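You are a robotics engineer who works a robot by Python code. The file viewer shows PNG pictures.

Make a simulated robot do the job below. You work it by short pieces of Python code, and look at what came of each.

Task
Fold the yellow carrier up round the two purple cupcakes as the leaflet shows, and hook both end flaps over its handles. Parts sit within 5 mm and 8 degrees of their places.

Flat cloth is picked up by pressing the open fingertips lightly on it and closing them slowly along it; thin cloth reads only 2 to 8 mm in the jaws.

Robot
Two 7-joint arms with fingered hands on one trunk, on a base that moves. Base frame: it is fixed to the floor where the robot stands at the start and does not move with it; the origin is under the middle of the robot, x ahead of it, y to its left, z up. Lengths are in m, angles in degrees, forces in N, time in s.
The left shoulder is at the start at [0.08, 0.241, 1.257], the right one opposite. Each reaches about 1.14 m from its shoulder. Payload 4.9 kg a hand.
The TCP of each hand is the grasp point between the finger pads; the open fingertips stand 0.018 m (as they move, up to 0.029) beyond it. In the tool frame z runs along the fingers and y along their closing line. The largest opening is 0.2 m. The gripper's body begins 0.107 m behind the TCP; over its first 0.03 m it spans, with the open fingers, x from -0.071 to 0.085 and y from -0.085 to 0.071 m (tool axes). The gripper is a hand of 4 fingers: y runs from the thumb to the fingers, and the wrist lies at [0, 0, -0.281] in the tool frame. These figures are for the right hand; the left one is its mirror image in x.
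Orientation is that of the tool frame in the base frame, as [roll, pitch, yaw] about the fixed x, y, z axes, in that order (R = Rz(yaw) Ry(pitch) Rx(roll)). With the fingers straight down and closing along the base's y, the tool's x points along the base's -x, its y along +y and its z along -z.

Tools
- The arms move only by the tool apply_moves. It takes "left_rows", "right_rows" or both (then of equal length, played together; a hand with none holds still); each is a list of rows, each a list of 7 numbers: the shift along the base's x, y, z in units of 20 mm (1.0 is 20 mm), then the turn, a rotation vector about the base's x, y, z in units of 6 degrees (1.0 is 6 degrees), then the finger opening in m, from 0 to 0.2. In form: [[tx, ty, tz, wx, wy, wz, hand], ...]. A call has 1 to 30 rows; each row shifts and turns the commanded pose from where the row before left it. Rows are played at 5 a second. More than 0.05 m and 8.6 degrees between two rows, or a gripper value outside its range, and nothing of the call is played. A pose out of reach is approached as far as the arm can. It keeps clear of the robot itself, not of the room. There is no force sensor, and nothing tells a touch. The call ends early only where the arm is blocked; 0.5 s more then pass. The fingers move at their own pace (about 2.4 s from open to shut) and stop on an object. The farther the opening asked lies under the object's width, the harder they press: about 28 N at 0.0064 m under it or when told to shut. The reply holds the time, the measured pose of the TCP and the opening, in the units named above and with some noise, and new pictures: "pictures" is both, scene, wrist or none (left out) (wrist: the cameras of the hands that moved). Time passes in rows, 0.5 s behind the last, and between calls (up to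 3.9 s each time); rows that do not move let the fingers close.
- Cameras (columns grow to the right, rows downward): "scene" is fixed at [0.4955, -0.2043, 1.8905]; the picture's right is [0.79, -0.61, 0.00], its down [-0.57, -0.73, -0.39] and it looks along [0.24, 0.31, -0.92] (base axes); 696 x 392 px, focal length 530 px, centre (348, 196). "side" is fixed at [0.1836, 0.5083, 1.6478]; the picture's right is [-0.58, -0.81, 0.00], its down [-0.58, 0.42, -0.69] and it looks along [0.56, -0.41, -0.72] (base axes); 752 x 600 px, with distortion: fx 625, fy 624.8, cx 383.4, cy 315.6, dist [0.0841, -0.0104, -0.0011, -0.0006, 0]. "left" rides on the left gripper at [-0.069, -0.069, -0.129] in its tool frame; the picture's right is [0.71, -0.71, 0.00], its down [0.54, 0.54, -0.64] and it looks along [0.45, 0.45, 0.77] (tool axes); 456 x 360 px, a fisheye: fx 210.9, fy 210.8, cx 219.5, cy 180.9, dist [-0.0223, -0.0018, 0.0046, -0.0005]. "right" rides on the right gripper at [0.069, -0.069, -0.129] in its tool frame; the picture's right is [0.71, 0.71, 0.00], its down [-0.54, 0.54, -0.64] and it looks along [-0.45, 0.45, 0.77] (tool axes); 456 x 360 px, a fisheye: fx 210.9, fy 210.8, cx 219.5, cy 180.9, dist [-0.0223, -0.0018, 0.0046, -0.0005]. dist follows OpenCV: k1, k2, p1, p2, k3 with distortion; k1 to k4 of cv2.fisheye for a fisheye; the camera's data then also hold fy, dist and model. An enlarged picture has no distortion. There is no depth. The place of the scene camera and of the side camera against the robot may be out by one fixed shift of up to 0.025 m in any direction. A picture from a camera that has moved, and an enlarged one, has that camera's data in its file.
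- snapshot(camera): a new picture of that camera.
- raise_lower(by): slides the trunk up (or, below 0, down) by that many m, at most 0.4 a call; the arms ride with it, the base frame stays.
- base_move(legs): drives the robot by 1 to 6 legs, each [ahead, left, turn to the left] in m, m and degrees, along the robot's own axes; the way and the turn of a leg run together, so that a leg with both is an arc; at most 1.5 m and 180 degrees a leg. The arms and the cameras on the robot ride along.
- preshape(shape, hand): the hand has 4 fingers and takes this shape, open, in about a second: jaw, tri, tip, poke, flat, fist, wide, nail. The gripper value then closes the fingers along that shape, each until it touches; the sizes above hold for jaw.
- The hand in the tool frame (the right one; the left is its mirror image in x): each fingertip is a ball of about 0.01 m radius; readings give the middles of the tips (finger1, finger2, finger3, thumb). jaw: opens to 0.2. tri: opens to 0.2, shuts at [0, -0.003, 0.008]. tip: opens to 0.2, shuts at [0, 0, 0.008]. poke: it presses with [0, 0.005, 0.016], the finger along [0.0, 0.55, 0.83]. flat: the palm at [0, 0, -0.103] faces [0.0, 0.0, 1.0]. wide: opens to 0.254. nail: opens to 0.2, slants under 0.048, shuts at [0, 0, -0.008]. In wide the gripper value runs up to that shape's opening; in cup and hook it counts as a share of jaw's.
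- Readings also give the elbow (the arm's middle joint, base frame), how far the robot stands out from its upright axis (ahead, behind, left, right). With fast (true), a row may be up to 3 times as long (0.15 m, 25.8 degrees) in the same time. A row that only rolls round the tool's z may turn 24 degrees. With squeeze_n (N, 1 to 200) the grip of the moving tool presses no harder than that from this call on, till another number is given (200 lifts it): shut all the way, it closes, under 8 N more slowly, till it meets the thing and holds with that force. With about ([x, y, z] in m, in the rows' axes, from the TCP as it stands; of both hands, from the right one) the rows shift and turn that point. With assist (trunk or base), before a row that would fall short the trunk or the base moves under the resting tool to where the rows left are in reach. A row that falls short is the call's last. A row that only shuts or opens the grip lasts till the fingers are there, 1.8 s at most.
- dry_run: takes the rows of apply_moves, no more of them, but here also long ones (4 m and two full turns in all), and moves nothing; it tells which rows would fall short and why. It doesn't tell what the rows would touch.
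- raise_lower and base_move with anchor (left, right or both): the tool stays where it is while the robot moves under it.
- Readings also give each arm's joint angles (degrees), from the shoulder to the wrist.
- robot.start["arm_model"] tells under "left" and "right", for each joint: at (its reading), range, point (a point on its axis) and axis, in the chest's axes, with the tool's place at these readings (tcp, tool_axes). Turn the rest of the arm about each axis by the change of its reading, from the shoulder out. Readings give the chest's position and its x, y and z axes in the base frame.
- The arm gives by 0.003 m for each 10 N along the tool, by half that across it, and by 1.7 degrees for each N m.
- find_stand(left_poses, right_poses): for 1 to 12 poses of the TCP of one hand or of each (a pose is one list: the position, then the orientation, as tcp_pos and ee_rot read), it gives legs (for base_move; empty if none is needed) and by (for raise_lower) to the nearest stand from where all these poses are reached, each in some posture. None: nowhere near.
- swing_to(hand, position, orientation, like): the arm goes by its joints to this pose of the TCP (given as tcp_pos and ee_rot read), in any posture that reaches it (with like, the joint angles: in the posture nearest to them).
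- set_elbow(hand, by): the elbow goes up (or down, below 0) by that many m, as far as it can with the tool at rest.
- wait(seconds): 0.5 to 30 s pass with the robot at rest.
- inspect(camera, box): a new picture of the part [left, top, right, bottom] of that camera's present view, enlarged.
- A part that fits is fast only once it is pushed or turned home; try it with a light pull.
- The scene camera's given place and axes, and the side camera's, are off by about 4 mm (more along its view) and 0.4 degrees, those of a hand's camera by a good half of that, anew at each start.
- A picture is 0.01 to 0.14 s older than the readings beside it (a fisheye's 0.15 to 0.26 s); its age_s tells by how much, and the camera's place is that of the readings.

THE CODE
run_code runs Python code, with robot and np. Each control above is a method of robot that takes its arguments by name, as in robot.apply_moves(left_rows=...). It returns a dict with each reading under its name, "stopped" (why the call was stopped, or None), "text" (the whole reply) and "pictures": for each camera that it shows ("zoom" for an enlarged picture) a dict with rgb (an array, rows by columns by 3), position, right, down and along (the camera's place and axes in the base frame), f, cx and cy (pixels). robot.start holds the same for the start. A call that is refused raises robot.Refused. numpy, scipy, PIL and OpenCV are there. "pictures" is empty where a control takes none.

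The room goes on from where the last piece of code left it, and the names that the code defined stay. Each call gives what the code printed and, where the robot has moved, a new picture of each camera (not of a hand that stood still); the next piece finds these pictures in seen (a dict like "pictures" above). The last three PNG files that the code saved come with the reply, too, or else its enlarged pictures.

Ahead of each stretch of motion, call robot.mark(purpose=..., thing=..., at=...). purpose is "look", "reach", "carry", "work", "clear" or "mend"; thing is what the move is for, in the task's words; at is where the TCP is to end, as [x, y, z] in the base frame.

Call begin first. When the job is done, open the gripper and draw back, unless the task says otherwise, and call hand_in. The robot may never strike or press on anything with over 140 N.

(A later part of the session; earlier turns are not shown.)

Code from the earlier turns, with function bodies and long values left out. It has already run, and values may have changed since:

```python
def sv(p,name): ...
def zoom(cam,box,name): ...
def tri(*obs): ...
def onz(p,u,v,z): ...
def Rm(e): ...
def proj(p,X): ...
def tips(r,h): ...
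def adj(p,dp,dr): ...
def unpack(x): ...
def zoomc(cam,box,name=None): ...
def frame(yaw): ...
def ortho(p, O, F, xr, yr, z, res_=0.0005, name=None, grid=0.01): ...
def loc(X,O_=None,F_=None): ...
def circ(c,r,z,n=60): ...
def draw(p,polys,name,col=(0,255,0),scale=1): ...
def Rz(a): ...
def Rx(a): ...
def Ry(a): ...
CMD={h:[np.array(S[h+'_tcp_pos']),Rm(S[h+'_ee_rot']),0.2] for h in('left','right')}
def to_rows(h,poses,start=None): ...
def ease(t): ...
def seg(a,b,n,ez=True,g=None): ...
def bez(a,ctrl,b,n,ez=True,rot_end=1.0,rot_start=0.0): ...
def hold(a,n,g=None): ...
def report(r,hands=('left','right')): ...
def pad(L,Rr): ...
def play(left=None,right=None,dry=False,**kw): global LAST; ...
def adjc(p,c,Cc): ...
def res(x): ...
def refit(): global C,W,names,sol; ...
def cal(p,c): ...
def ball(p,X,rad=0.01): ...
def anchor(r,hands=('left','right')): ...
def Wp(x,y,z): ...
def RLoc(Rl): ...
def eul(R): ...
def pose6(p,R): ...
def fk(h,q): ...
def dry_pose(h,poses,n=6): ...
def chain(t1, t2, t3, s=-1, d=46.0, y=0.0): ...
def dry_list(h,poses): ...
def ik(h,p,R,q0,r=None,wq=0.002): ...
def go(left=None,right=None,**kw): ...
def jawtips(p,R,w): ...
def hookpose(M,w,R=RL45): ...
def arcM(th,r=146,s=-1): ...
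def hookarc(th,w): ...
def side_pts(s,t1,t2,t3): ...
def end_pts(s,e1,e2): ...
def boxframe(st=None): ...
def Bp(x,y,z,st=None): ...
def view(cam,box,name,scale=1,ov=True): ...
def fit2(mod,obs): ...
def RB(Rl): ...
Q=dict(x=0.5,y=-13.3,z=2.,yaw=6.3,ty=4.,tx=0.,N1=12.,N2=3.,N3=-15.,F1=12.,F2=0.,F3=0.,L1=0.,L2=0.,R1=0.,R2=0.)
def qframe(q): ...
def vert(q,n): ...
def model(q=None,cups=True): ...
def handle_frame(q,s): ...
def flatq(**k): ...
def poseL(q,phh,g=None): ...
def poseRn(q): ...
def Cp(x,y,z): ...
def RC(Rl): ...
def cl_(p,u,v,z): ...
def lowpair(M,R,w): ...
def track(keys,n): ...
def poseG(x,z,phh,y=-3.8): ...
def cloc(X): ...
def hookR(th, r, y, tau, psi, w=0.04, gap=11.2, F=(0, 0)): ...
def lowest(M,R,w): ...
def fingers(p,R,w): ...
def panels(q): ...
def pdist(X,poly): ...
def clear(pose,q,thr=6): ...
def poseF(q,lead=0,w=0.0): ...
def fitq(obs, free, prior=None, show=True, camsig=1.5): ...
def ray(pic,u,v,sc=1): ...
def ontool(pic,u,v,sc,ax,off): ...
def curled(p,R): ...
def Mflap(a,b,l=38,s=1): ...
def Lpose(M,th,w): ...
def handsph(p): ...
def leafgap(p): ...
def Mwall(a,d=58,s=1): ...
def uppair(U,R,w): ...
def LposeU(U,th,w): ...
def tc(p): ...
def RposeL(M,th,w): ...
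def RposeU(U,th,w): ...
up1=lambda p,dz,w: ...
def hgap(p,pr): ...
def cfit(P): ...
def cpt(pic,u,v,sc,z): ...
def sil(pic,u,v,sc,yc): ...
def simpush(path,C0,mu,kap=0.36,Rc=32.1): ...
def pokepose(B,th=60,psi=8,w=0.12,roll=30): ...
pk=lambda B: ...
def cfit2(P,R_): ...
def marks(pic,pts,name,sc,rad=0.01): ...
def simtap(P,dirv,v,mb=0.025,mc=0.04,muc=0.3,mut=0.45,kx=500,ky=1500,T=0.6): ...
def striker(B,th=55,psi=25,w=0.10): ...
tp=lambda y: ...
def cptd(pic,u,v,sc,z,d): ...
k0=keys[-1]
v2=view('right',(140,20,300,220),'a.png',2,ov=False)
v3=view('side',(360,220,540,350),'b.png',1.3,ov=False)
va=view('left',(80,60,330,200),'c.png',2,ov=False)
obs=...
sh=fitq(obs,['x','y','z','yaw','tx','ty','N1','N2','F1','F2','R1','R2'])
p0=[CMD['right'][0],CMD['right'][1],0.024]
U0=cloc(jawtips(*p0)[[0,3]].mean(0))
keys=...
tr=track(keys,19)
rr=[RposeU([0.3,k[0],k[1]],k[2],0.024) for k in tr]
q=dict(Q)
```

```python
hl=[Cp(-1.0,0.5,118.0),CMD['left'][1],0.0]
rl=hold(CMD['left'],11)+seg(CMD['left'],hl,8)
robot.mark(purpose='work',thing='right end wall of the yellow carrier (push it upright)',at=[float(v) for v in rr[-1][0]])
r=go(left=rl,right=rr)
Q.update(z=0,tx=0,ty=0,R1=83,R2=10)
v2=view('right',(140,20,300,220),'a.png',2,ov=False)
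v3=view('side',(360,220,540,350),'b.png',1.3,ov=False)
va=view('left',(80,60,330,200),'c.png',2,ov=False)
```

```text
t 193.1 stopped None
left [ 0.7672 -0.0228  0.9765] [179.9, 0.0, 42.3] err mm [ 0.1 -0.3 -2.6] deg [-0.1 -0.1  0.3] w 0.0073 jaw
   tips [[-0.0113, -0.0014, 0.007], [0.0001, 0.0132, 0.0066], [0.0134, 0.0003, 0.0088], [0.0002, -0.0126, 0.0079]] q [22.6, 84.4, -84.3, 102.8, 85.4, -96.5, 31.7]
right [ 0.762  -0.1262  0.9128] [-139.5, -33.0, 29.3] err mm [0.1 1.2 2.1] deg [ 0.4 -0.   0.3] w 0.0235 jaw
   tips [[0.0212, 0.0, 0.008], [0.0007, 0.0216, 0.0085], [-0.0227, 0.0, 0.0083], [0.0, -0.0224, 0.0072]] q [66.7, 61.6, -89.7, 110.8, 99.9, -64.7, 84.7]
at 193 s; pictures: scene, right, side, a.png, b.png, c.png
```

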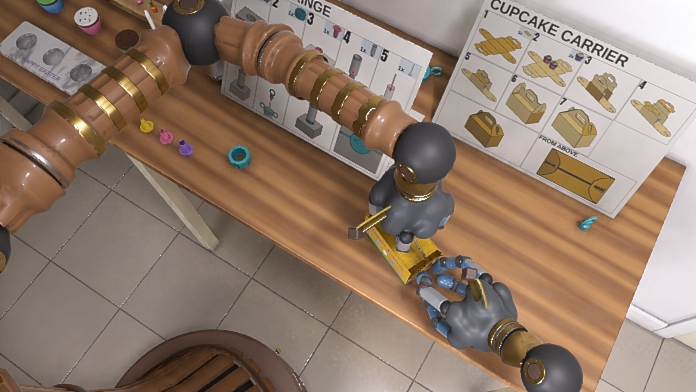

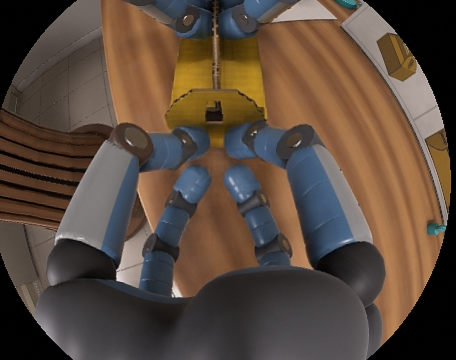

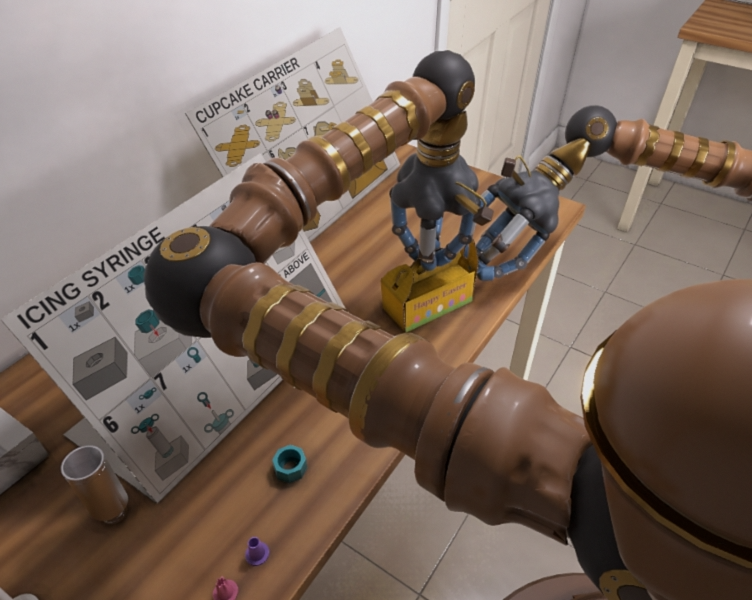

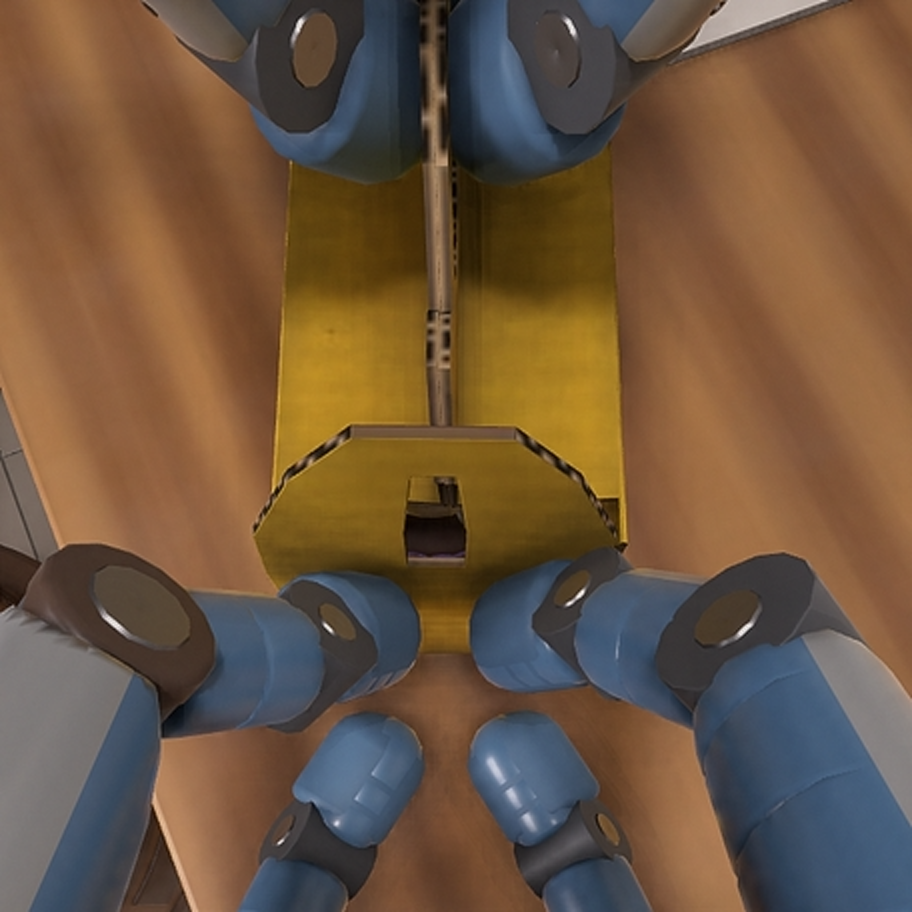

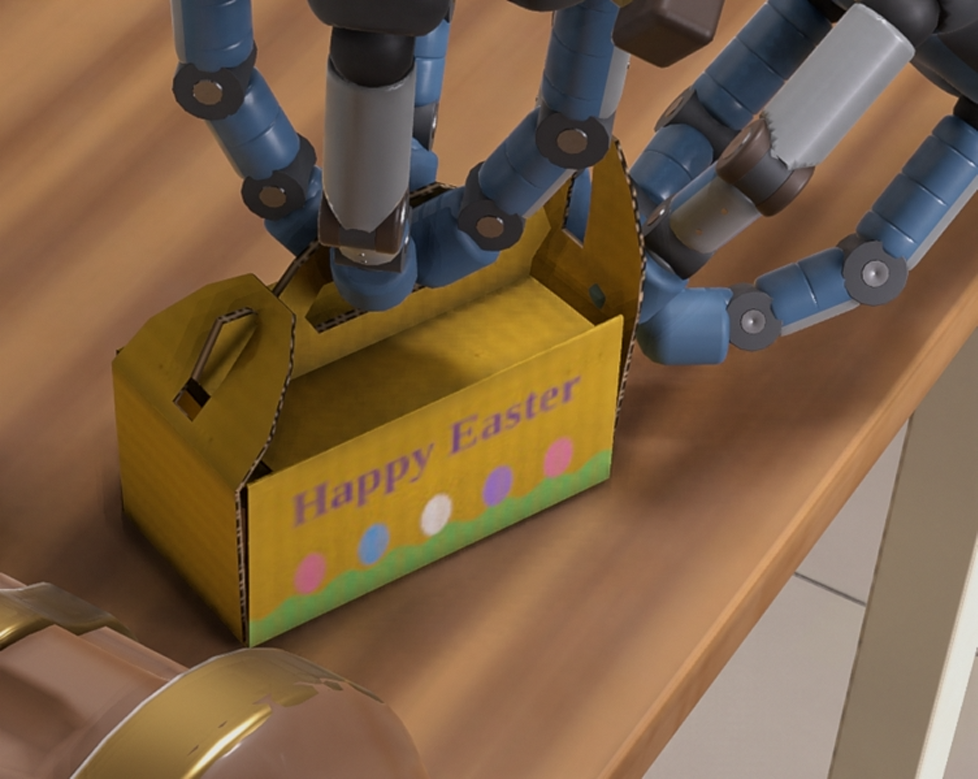

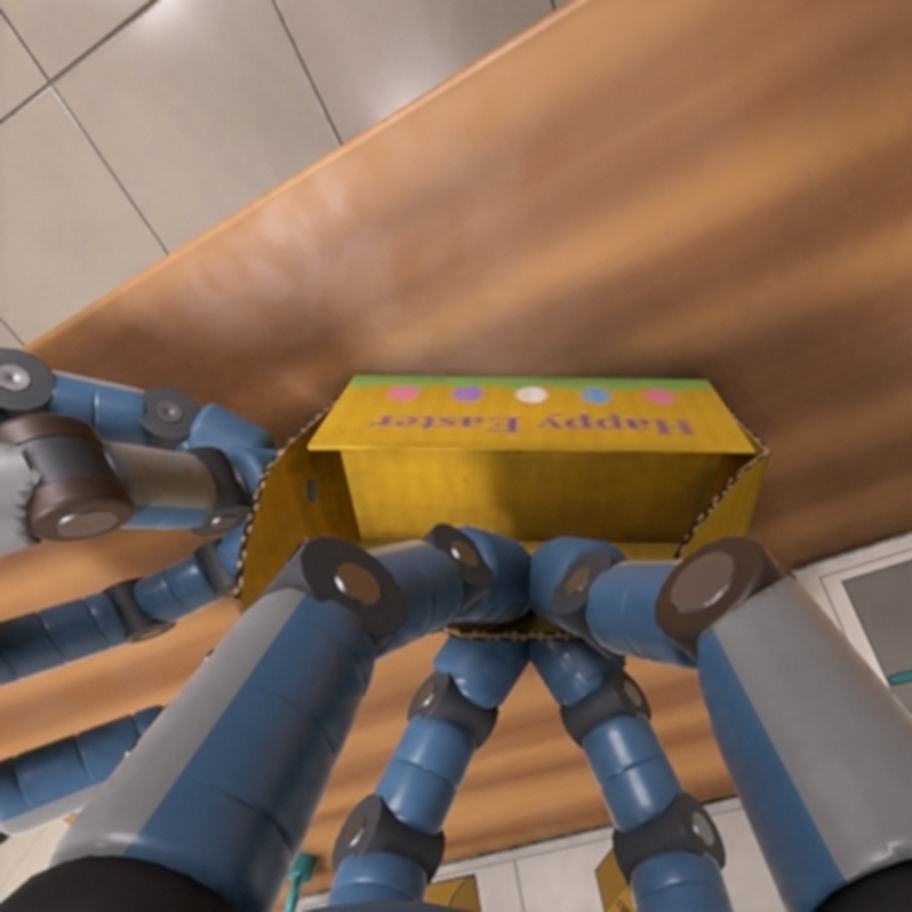

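```python
obs=[(va,2,{'NA-':(354,376),'NA+':(708,381),'NB-':(309,447),'NB+':(754,453),'RT-':(239,594)}),
(v3,1.3,{'NA-':(609,477),'NB-':(622,315),'NA+':(251,645),'NB+':(248,484),'RT-':(614,141),'Ro+':(563,229),'Ro-':(583,247)}),
(v2,2,{'FB-':(625,545),'Fb-':(619,497),'RT-':(352,431),'RT+':(517,432),'RO-':(410,477),'RO+':(457,478),'Ro-':(408,562),'Ro+':(465,562),'Rt-':(284,476),'Rt+':(586,479)})]
sh=fitq(obs,['x','y','z','yaw','tx','ty','N1','N2','F1','F2','R1','R2'])
for n in ['RA-','RA+','RB-','RB+','RT-','RT+','RO-','RO+','NC-','FC-','NA+','FA+','NA-','FA-']: print(n,cloc(vert(Q,n)).round(1))
print(cloc(CMD['left'][0]),cloc(CMD['right'][0]))
for t in jawtips(*CMD['right']): print(cloc(t))
for nm,(u,v),z in (('crease',(450,505),61),('ear e',(444,490),79),('ear E',(440,368),98.5),('barb',(439,314),98),('s',(435,166),109.5)):
    print(nm,cptd(v2,u,v,2,z,sh[2]).round(1))
z4=view('right',(185,55,250,135),'a.png',2,ov=False)
```

```text
{'x': -32.1, 'y': 0.4, 'z': 0.5, 'yaw': -11.6, 'ty': 0.7, 'tx': 0.3, 'N1': 93.1, 'N2': 94.0, 'N3': 99.8, 'F1': 88.0, 'F2': 98.7, 'F3': 93.3, 'L1': 87.7, 'L2': 44.2, 'R1': 85.6, 'R2': 0.6}
  shift [-0.  -0.4  0.7] res {'NA-': [1.1, 0.0], 'NA+': [-0.3, -0.3], 'NB-': [-0.2, 0.1], 'NB+': [0.1, -0.2], 'RT-': [-0.3, 0.6]}
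  shift [0.5 0.8 0.4] res {'NA-': [-0.5, -0.1], 'NB-': [-0.3, 0.1], 'NA+': [-0.4, 0.4], 'NB+': [0.0, -0.0], 'RT-': [0.9, -0.3], 'Ro+': [-0.1, -0.2], 'Ro-': [0.4, 0.1]}
  shift [-0.5 -0.3 -1.4] res {'FB-': [-0.5, 0.7], 'Fb-': [0.4, 1.4], 'RT-': [-0.0, 0.1], 'RT+': [-0.2, 0.1], 'RO-': [0.5, -1.1], 'RO+': [-0.1, -1.2], 'Ro-': [0.1, 0.0], 'Ro+': [-0.1, 0.0], 'Rt-': [0.4, 0.1], 'Rt+': [-0.6, -0.2]}
RA- [-34.5 -70.5  -0.2]
RA+ [ 34.5 -70.5  -1.1]
RB- [-33.7 -75.9  66.1]
RB+ [ 35.3 -75.9  65.2]
RT- [ -9.5 -79.6 116.7]
RT+ [ 12.5 -79.6 116.4]
RO- [ -1.9 -78.9 106.6]
RO+ [  4.5 -78.9 106.5]
NC- [  3.1 -60.3  61.5]
FC- [  4.3 -60.3  61.7]
NA+ [-36.   70.    0.6]
FA+ [36.  70.  -0.4]
NA- [-36.  -70.   -0.2]
FA- [ 36.  -70.   -1.1]
[  1.2496  -0.2975 118.    ] [   2.2235 -105.3386   49.6695]
[ 17.8298 -89.2592  56.444 ]
[  17.7677 -109.2579   32.6103]
[ -13.3448 -109.1613   32.6103]
[-13.2827 -89.1626  56.444 ]
crease [  3.5 -58.1  61. ]
ear e [  2.4 -65.4  79. ]
ear E [  2.  -55.2  98.5]
barb [  1.8 -44.6  98. ]
s [  1.4 -28.6 109.5]
at 193 s; pictures: a.png
```

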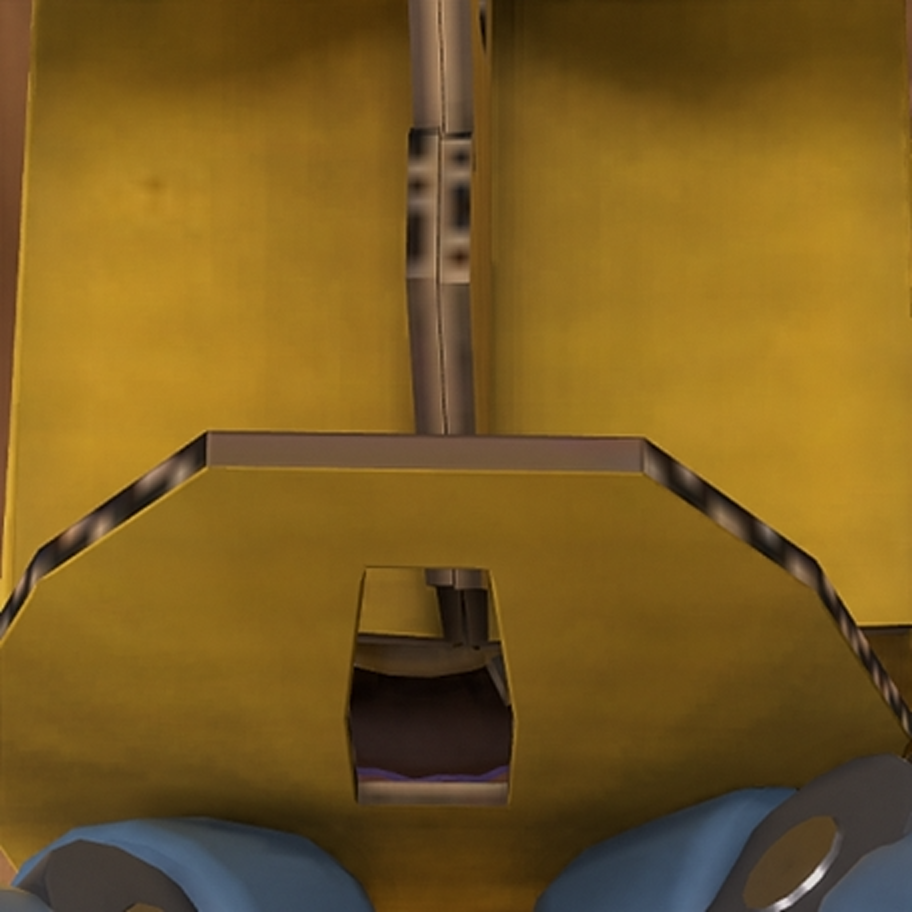

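```python
U0=cloc(jawtips(*CMD['right'])[[0,3]].mean(0));print(U0)
keys=[(U0[1],U0[2]),(-85.3,66),(-83.3,78),(-77.5,88),(-68,96)]
tr=track(keys,9)
rr=[RposeU([2.1,k[0],k[1]],50,0.024) for k in tr]
for k,p in zip(tr,rr): print(k.round(1),hgap(CMD['left'],p).round(0))
pF=RposeU([2.1,-59.7,95.7],50,0.024);print('final gap',hgap(CMD['left'],pF))
robot.mark(purpose='work',thing='right end flap of the yellow carrier (fold it over the handles)',at=[float(v) for v in rr[-1][0]])
r=go(right=rr)
Q.update(R1=88,R2=30)
v2=view('right',(150,70,290,220),'a.png',2,ov=False)
v3=view('side',(380,220,500,320),'b.png',1.3,ov=False)
va=view('left',(80,60,330,200),'c.png',2,ov=False)
```

```text
[  2.2735 -89.2109  56.444 ]
[-87.6  59.7] 61.0
[-85.9  64. ] 57.0
[-84.7  68.9] 54.0
[-84.   74.2] 51.0
[-82.7  79.7] 47.0
[-79.6  85.2] 42.0
[-75.9  89.8] 37.0
[-71.8  93.4] 32.0
[-68.  96.] 27.0
final gap 19.996330978637065
t 195.4 stopped None
right [ 0.762  -0.105   0.9519] [-139.5, -33.0, 29.3] err mm [-1.   1.3  1.6] deg [ 0.4 -0.   0.2] w 0.0235 jaw
   tips [[0.0212, 0.0, 0.008], [0.0007, 0.0216, 0.0085], [-0.0227, 0.0, 0.0083], [0.0, -0.0224, 0.0072]] q [64.0, 63.7, -86.5, 113.1, 100.3, -65.0, 90.0]
at 195 s; pictures: scene, right, side, a.png, b.png, c.png
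```

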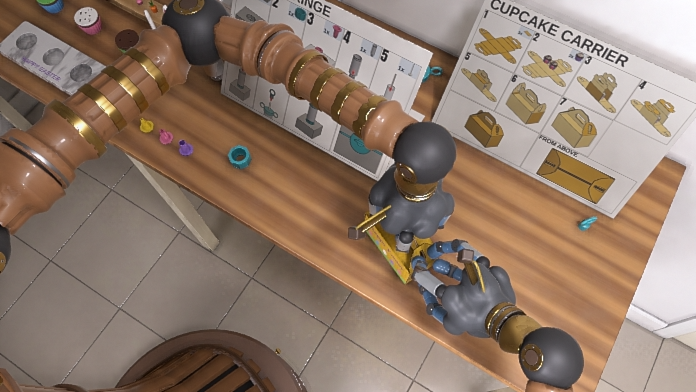

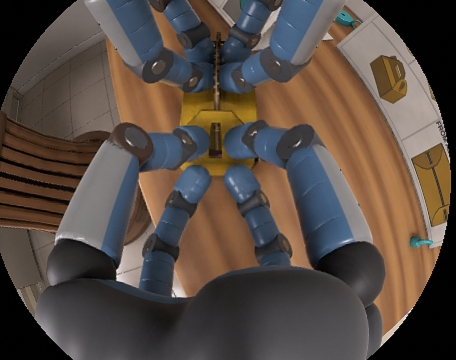

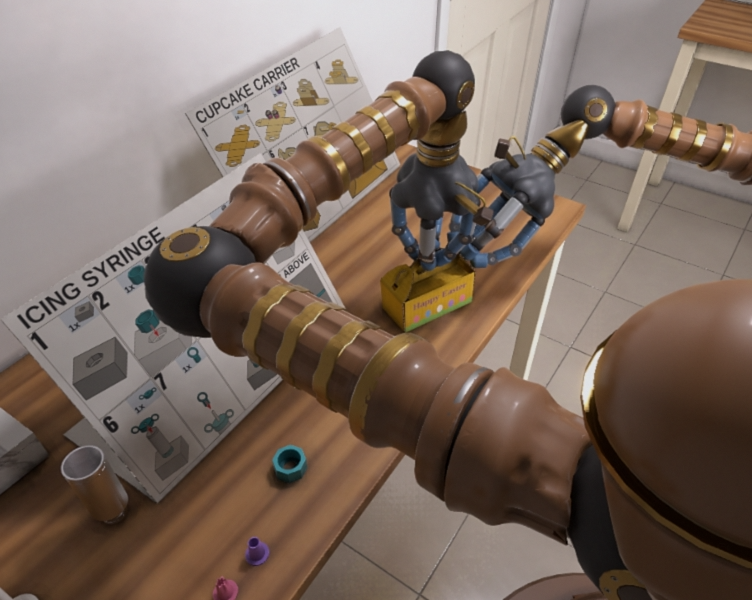

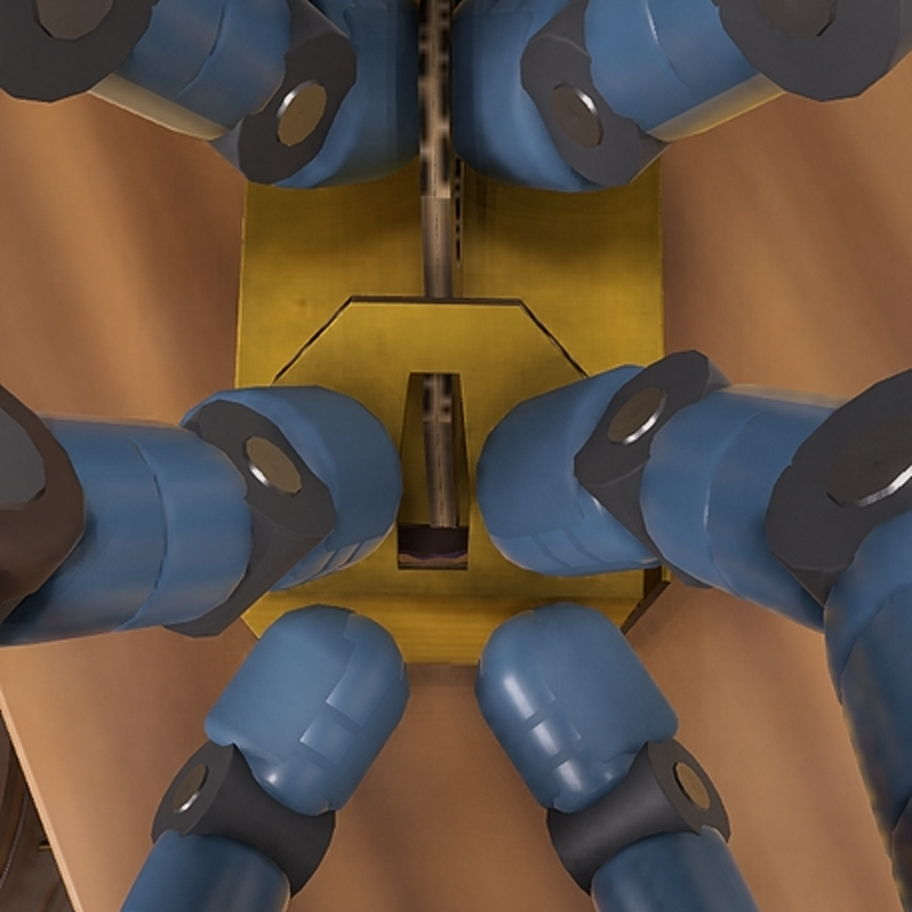

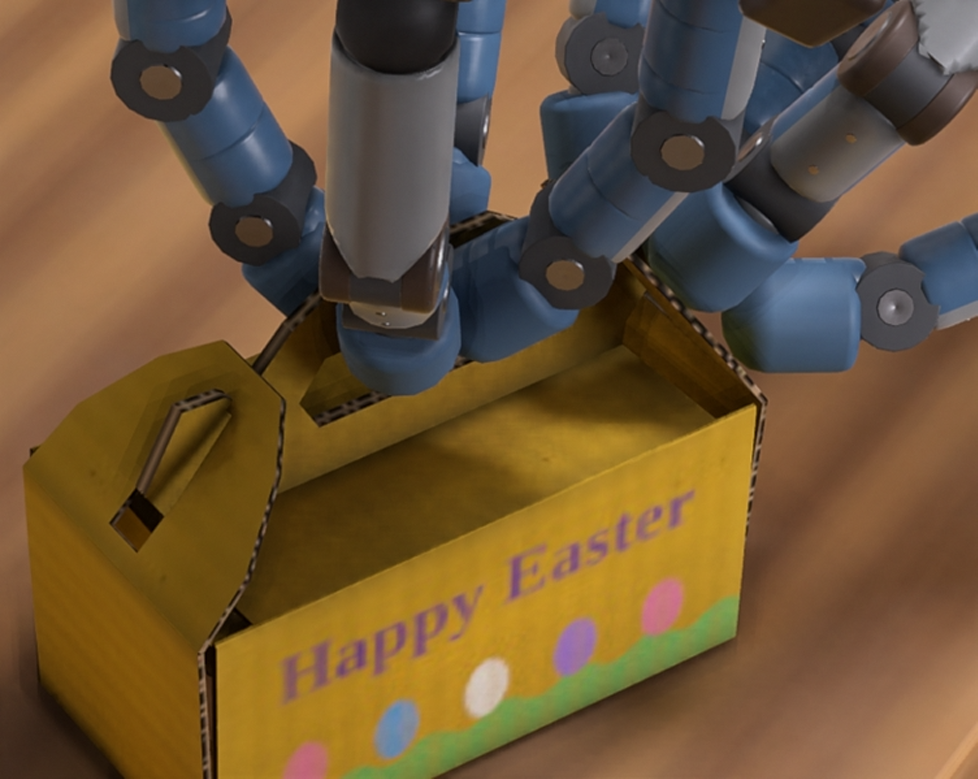

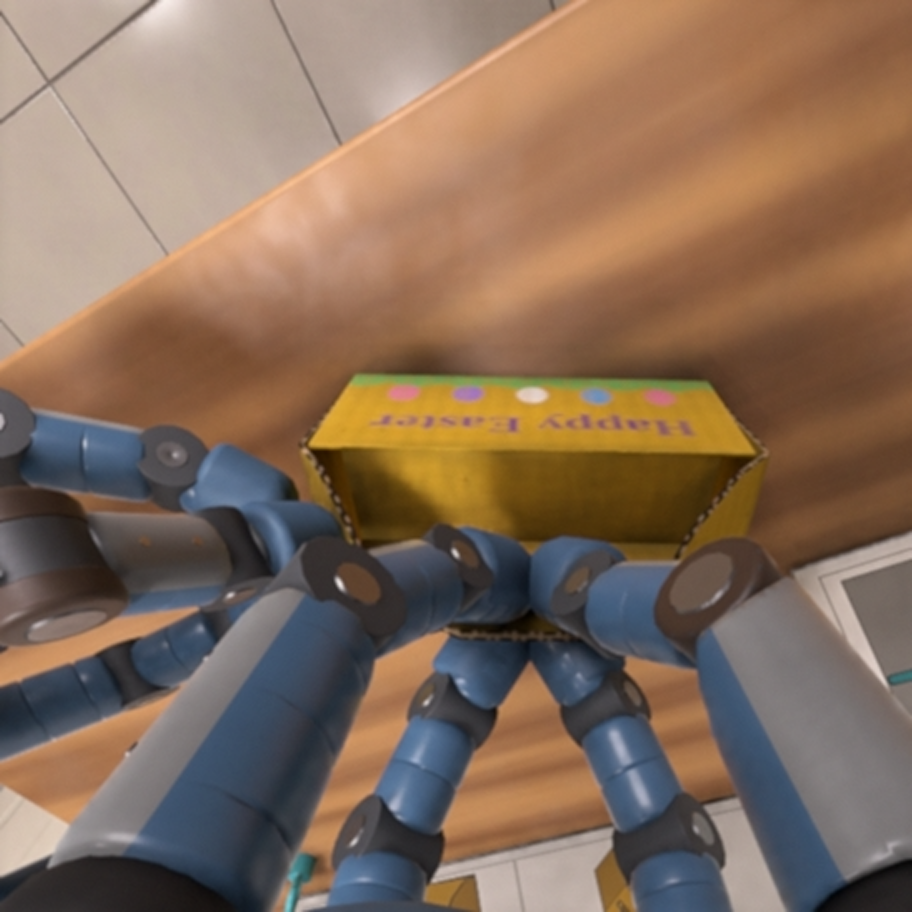

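```python
obs=[(va,2,{'NA-':(354,375),'NA+':(708,381),'NB-':(310,447),'NB+':(754,453),'RB-':(303,449)}),
(v3,1.3,{'NA-':(735,638),'NB-':(755,404),'NB+':(216,645),'RB-':(763,401)}),
(v2,2,{'FB-':(668,582),'RT-':(351,299),'RT+':(521,302),'RO-':(411,373),'RO+':(460,374),'Ro-':(398,569),'Ro+':(467,570),'NE-':(432,422),'FE-':(446,422),'Ne-':(438,527),'Fe-':(450,527),'Ns-':(429,198),'Fs-':(443,198)})]
sh=fitq(obs,['x','y','z','yaw','tx','ty','N1','N2','N3','F1','F2','F3','R1','R2'])
for n in ['RB-','RB+','RT-','RT+','RO-','RO+','NC-','FC-','NE-','FE-','Nr-','Nn-','NA+','FA+','NA-','FA-']: print(n,cloc(vert(Q,n)).round(1))
print(cloc(CMD['left'][0]),cloc(CMD['right'][0]))
for t in jawtips(*CMD['right']): print(cloc(t))
```

```text
{'x': -34.0, 'y': 1.5, 'z': -0.1, 'yaw': -11.9, 'ty': 2.0, 'tx': -0.0, 'N1': 92.0, 'N2': 91.1, 'N3': 96.0, 'F1': 87.2, 'F2': 95.7, 'F3': 88.2, 'L1': 87.7, 'L2': 44.2, 'R1': 88.5, 'R2': 35.5}
  shift [-2.  -0.   0.6] res {'NA-': [1.0, 0.3], 'NA+': [-0.2, -0.1], 'NB-': [-0.3, 0.2], 'NB+': [0.5, 0.2], 'RB-': [-0.7, -1.4]}
  shift [ 0.1  0.2 -0.2] res {'NA-': [0.1, -0.6], 'NB-': [-0.4, -0.0], 'NB+': [0.1, 0.4], 'RB-': [0.2, 0.2]}
  shift [ 1.8 -0.2 -0.3] res {'FB-': [-0.2, 0.5], 'RT-': [0.6, 0.3], 'RT+': [0.0, 0.4], 'RO-': [0.4, -0.3], 'RO+': [-0.1, -0.3], 'Ro-': [-0.1, -0.4], 'Ro+': [-0.2, -0.4], 'NE-': [-0.1, 0.4], 'FE-': [-0.0, 0.4], 'Ne-': [-0.4, 0.0], 'Fe-': [0.3, 0.1], 'Ns-': [0.2, -0.3], 'Fs-': [-0.1, -0.3]}
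RB- [-32.2 -72.3  66.7]
RB+ [ 36.8 -72.3  64.3]
RT- [ -7.2 -43.8 108.2]
RT+ [ 14.8 -43.8 107.4]
RO- [  0.3 -49.4  99.6]
RO+ [  6.7 -49.4  99.4]
NC- [  3.5 -60.   63.6]
FC- [  6.6 -60.   63.6]
NE- [  2.9 -58.  101.1]
FE- [  4.8 -58.  101.1]
Nr- [  2.9 -47.5 100.6]
Nn- [  3.  -44.5  95.1]
NA+ [-36.   70.    0.3]
FA+ [35.9 70.  -2.2]
NA- [-36.  -70.    0.4]
FA- [ 36.  -70.   -2.2]
[  3.319   -0.9576 118.    ] [  4.5172 -84.7836  89.2254]
[ 20.0065 -68.5915  96.    ]
[ 20.0895 -88.5902  72.1663]
[-11.023  -88.7192  72.1663]
[-11.1059 -68.7205  96.    ]
at 195 s; pictures: none, as the robot has not moved
```

```python
Q.update(z=0,ty=0.7,tx=0,N1=93.1,N2=94.0,N3=99.8,F1=88.0,F2=98.7,F3=93.3)
p1=[CMD['right'][0]+RC(np.eye(3))@np.array([0,0.0078,-0.0003]),CMD['right'][1],0.024]
hl=[CMD['left'][0]+np.array([0,0,-0.0006]),CMD['left'][1],0.0]
print(hgap(hl,p1))
r=go(left=seg(CMD['left'],hl,4),right=seg(CMD['right'],p1,4))
v2=view('right',(170,80,270,190),'a.png',2,ov=False)
v3=view('side',(380,220,500,335),'b.png',1.3,ov=False)
va=view('left',(80,60,330,200),'c.png',2,ov=False)
```

```text
20.251560691139048
t 196.7 stopped None
left [ 0.7685 -0.0214  0.9749] [-179.9, -0.2, 42.2] err mm [ 1.4  1.1 -3.6] deg [ 0.2 -0.1  0.2] w 0.007 jaw
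   tips [[-0.0113, -0.0014, 0.007], [0.0002, 0.0117, 0.0073], [0.0134, 0.0003, 0.0088], [0.0002, -0.0126, 0.0079]] q [22.7, 84.4, -84.4, 102.7, 85.3, -96.7, 31.6]
right [ 0.7626 -0.1013  0.9528] [-139.5, -33.1, 29.1] err mm [-0.9 -2.8  2.8] deg [ 0.4 -0.1 -0. ] w 0.0234 jaw
   tips [[0.0201, 0.0014, 0.0069], [0.0007, 0.0216, 0.0085], [-0.0227, 0.0, 0.0083], [0.0004, -0.0199, 0.0074]] q [63.6, 64.4, -87.0, 113.1, 100.6, -63.9, 90.3]
at 197 s; pictures: scene, right, side, a.png, b.png, c.png
```

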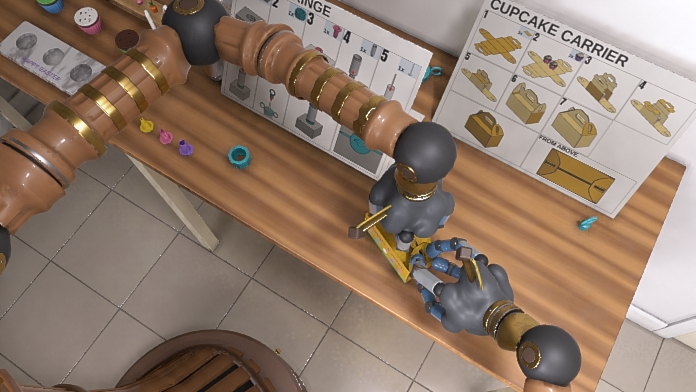

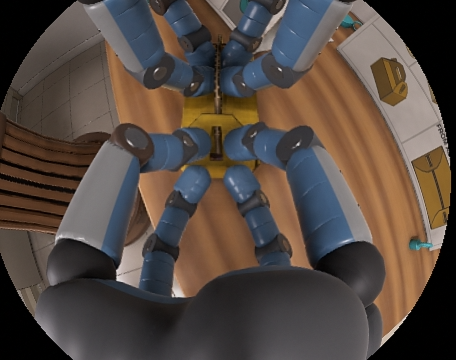

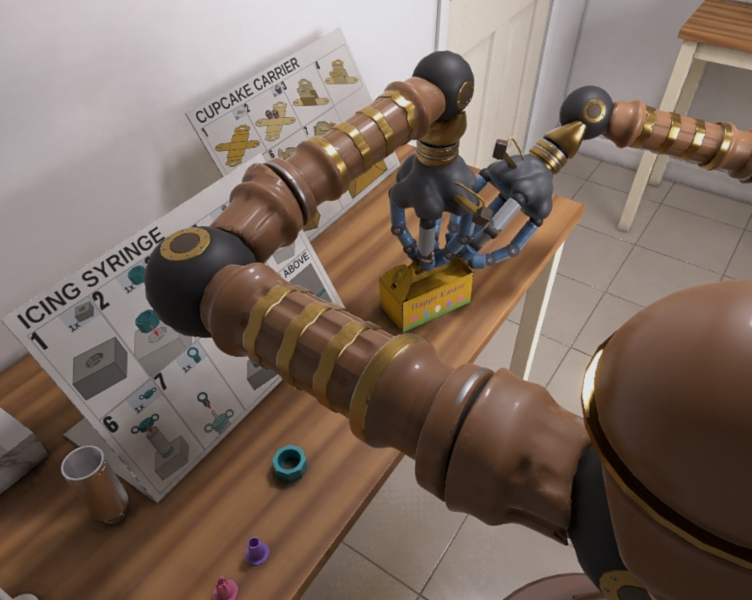

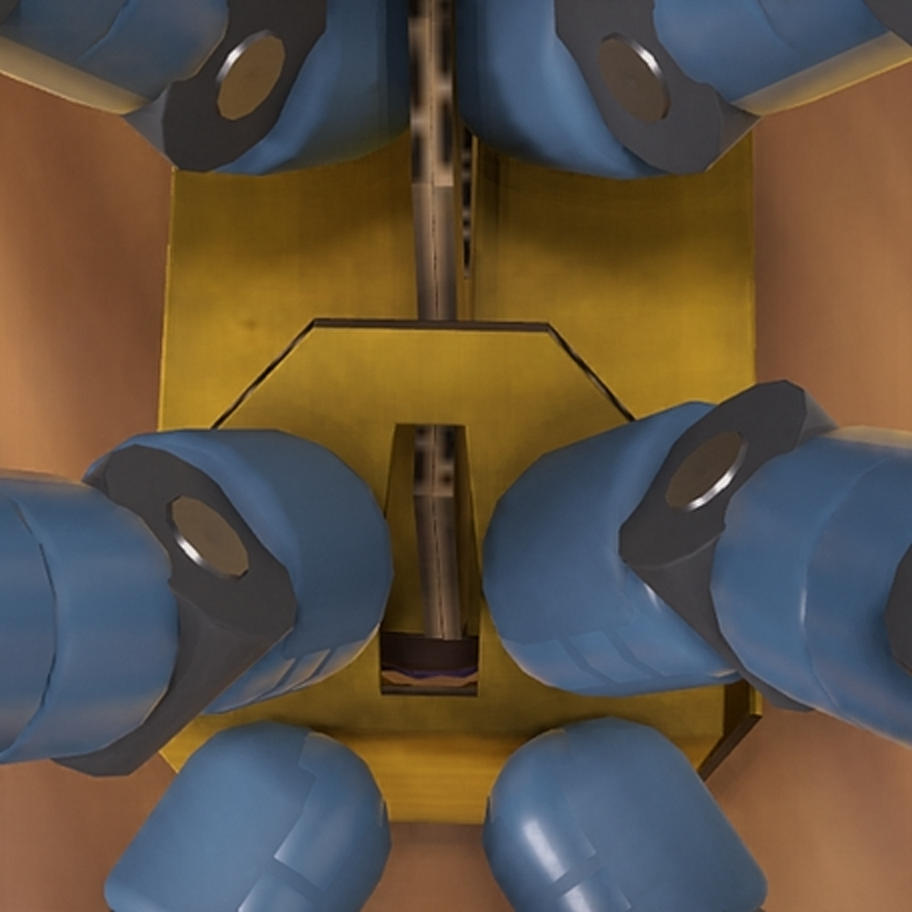

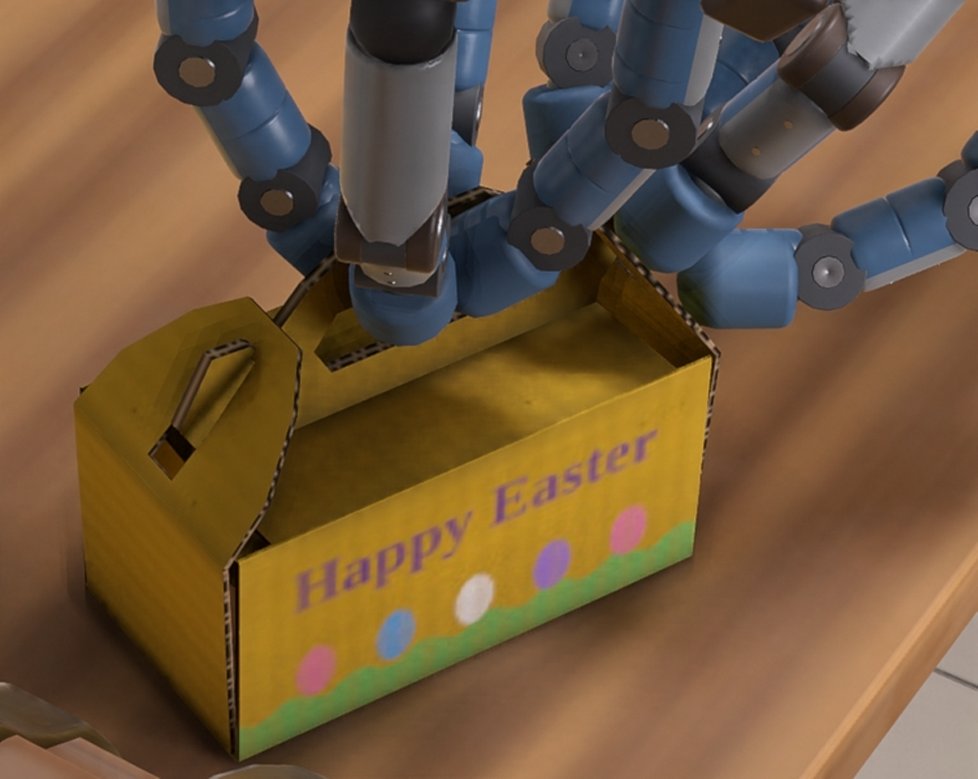

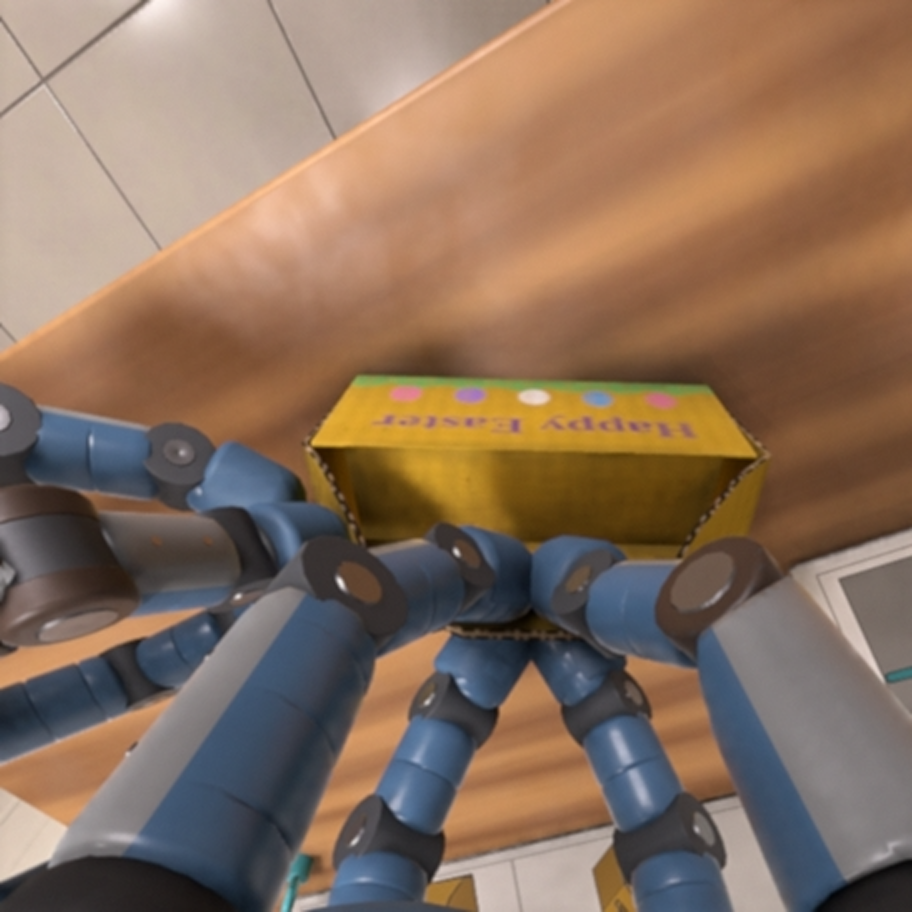

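```python
v5=view('side',(440,240,490,290),'b.png',1.3,ov=False)
v6=view('right',(195,105,240,175),'a.png',2,ov=False)
obs=[(va,2,{'NA-':(357,376),'NA+':(709,386),'NB-':(313,445),'NB+':(756,458),'RB-':(307,444)}),
(v3,1.3,{'NA-':(692,556),'NB-':(711,356),'NB+':(239,560),'NA+':(239,759),'RB-':(717,354),'NC-':(598,303),'Nb-':(676,369)}),
(v2,2,{'FB-':(759,714),'RT-':(315,322),'RT+':(549,326),'RO-':(396,424),'RO+':(464,425),'Ro-':(381,694),'Ro+':(477,696),'NE-':(424,495),'FE-':(444,495),'Ne-':(434,637),'Fe-':(452,638),'Ns-':(423,183),'Fs-':(444,184)})]
Qk=dict(Q)
sh=fitq(obs,['x','y','z','yaw','tx','ty','N1','N2','N3','F1','F2','F3','R1','R2'],prior={'z':(0.5,1)})
def bloc(X):
    o,f=qframe(Q);return (np.array(X)-o)@f*1000
for n in ['RB-','RB+','RT-','RT+','RO-','RO+','NC-','FC-','NE-','FE-','Nr-','Nn-','NB-','FB-']: print(n,bloc(vert(Q,n)).round(1))
print(bloc(v2['position']))
```

```text
{'x': -30.3, 'y': 2.2, 'z': 0.2, 'yaw': -12.7, 'ty': 1.0, 'tx': 0.1, 'N1': 92.0, 'N2': 93.0, 'N3': 97.9, 'F1': 87.2, 'F2': 97.1, 'F3': 89.8, 'L1': 87.7, 'L2': 44.2, 'R1': 88.6, 'R2': 34.3}
  shift [-0.6  0.9  1. ] res {'NA-': [0.8, 0.1], 'NA+': [-0.2, 0.3], 'NB-': [-0.2, 0.2], 'NB+': [0.6, -0.1], 'RB-': [-0.7, -0.5]}
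  shift [0.4 0.1 0.6] res {'NA-': [-0.1, -0.5], 'NB-': [-0.2, -0.2], 'NB+': [-0.2, 0.2], 'NA+': [0.1, 0.4], 'RB-': [0.5, 0.1], 'NC-': [-1.1, -0.3], 'Nb-': [0.5, 0.1]}
  shift [ 0.2 -1.1 -0.9] res {'FB-': [-0.2, 0.5], 'RT-': [0.2, 0.3], 'RT+': [0.2, 0.5], 'RO-': [0.4, -0.4], 'RO+': [0.1, -0.3], 'Ro-': [-0.2, -0.7], 'Ro+': [-0.3, -0.7], 'NE-': [-0.0, 0.4], 'FE-': [0.0, 0.4], 'Ne-': [-0.4, 0.2], 'Fe-': [0.3, 0.1], 'Ns-': [0.2, -0.0], 'Fs-': [-0.1, -0.3]}
RB- [-34.5 -72.1  65.7]
RB+ [ 34.5 -72.1  65.7]
RT- [-11.  -44.4 108.5]
RT+ [ 11.  -44.4 108.5]
RO- [ -3.2 -49.8 100.1]
RO+ [  3.2 -49.8 100.1]
NC- [  1.2 -60.   62.6]
FC- [  4.3 -60.   63. ]
NE- [ -0.7 -58.  100.1]
FE- [  1.4 -58.  100.4]
Nr- [ -0.6 -47.5  99.6]
Nn- [ -0.4 -44.5  94.1]
NB- [-33.7 -70.   65.7]
FB- [ 39.2 -70.   65.6]
[   0.1871 -117.6943  246.8278]
at 197 s; pictures: b.png, a.png
```

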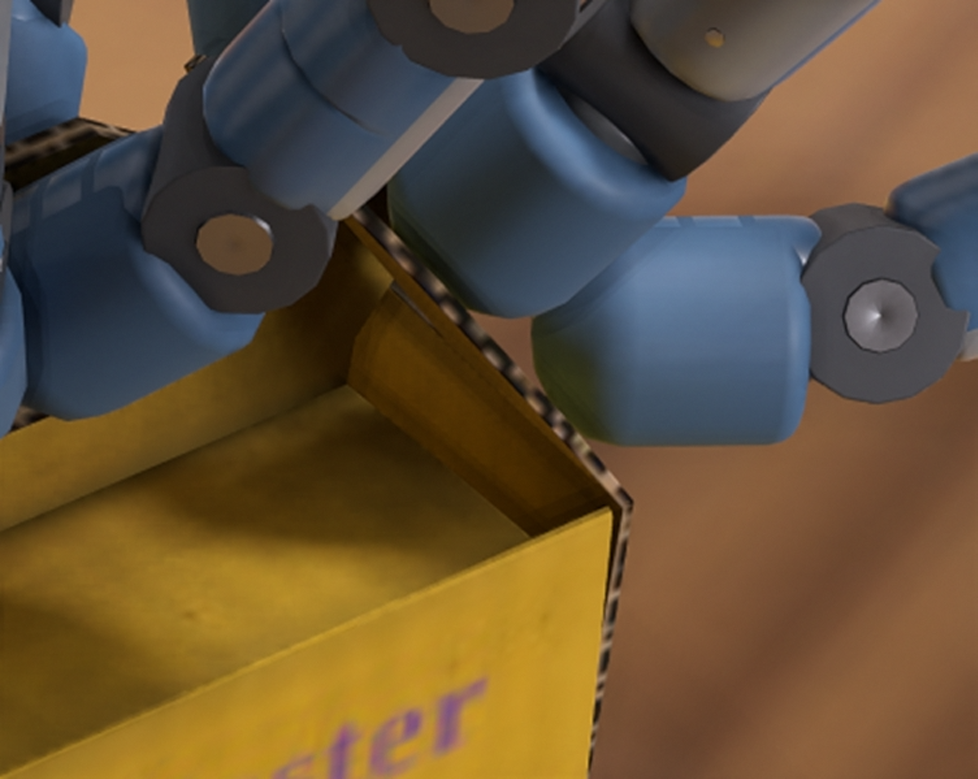

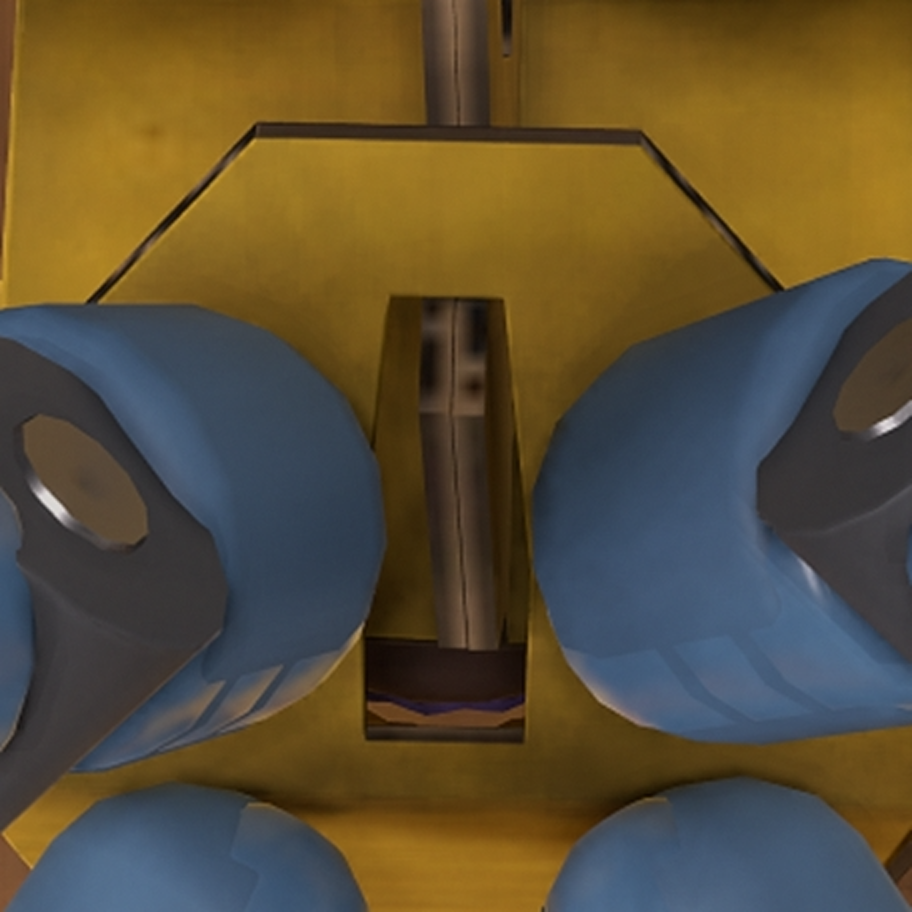

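```python
Fq=RC(np.eye(3));pc=list(CMD['right'])
def offR(dy,dz): return [pc[0]+Fq@np.array([0,dy,dz])/1000,pc[1],0.024]
hl=[CMD['left'][0]+np.array([0,0,-0.0028]),CMD['left'][1],0.0]
rr=[offR(-3,0.1),offR(-6.2,0.2),offR(-6.6,0.2),offR(-6.3,0.1),offR(-5.2,0),offR(-3.8,-0.2),offR(-2.6,-0.4),offR(-2.0,-0.5)]
rl=hold(CMD['left'],1)+seg(CMD['left'],hl,3);rl+=hold(hl,len(rr)-len(rl))
robot.mark(purpose='work',thing='right end flap of the yellow carrier (hook it over the handles)',at=[float(v) for v in rr[-1][0]])
r=go(left=rl,right=rr)
v2=view('right',(170,80,270,190),'a.png',2,ov=False)
v3=view('side',(380,220,500,335),'b.png',1.3,ov=False)
va=view('left',(80,60,330,200),'c.png',2,ov=False)
```

```text
t 198.8 stopped None
left [ 0.7677 -0.022   0.9752] [-180.0, -0.2, 42.1] err mm [ 0.6  0.5 -0.5] deg [ 0.1 -0.1  0.1] w 0.0075 jaw
   tips [[-0.0113, -0.0014, 0.007], [0.0002, 0.0117, 0.0073], [0.0134, 0.0003, 0.0088], [0.0002, -0.0126, 0.0079]] q [22.6, 84.3, -84.4, 102.6, 85.2, -96.6, 31.5]
right [ 0.7629 -0.1019  0.9535] [-139.4, -33.1, 29.2] err mm [-0.4 -1.4  4. ] deg [ 0.5 -0.1  0.1] w 0.0243 jaw
   tips [[0.0218, -0.0001, 0.0077], [0.0007, 0.0216, 0.0085], [-0.0227, 0.0, 0.0083], [0.0006, -0.0221, 0.0073]] q [63.7, 64.2, -86.9, 113.0, 100.7, -64.1, 90.0]
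at 199 s; pictures: scene, side, a.png, b.png, c.png
```

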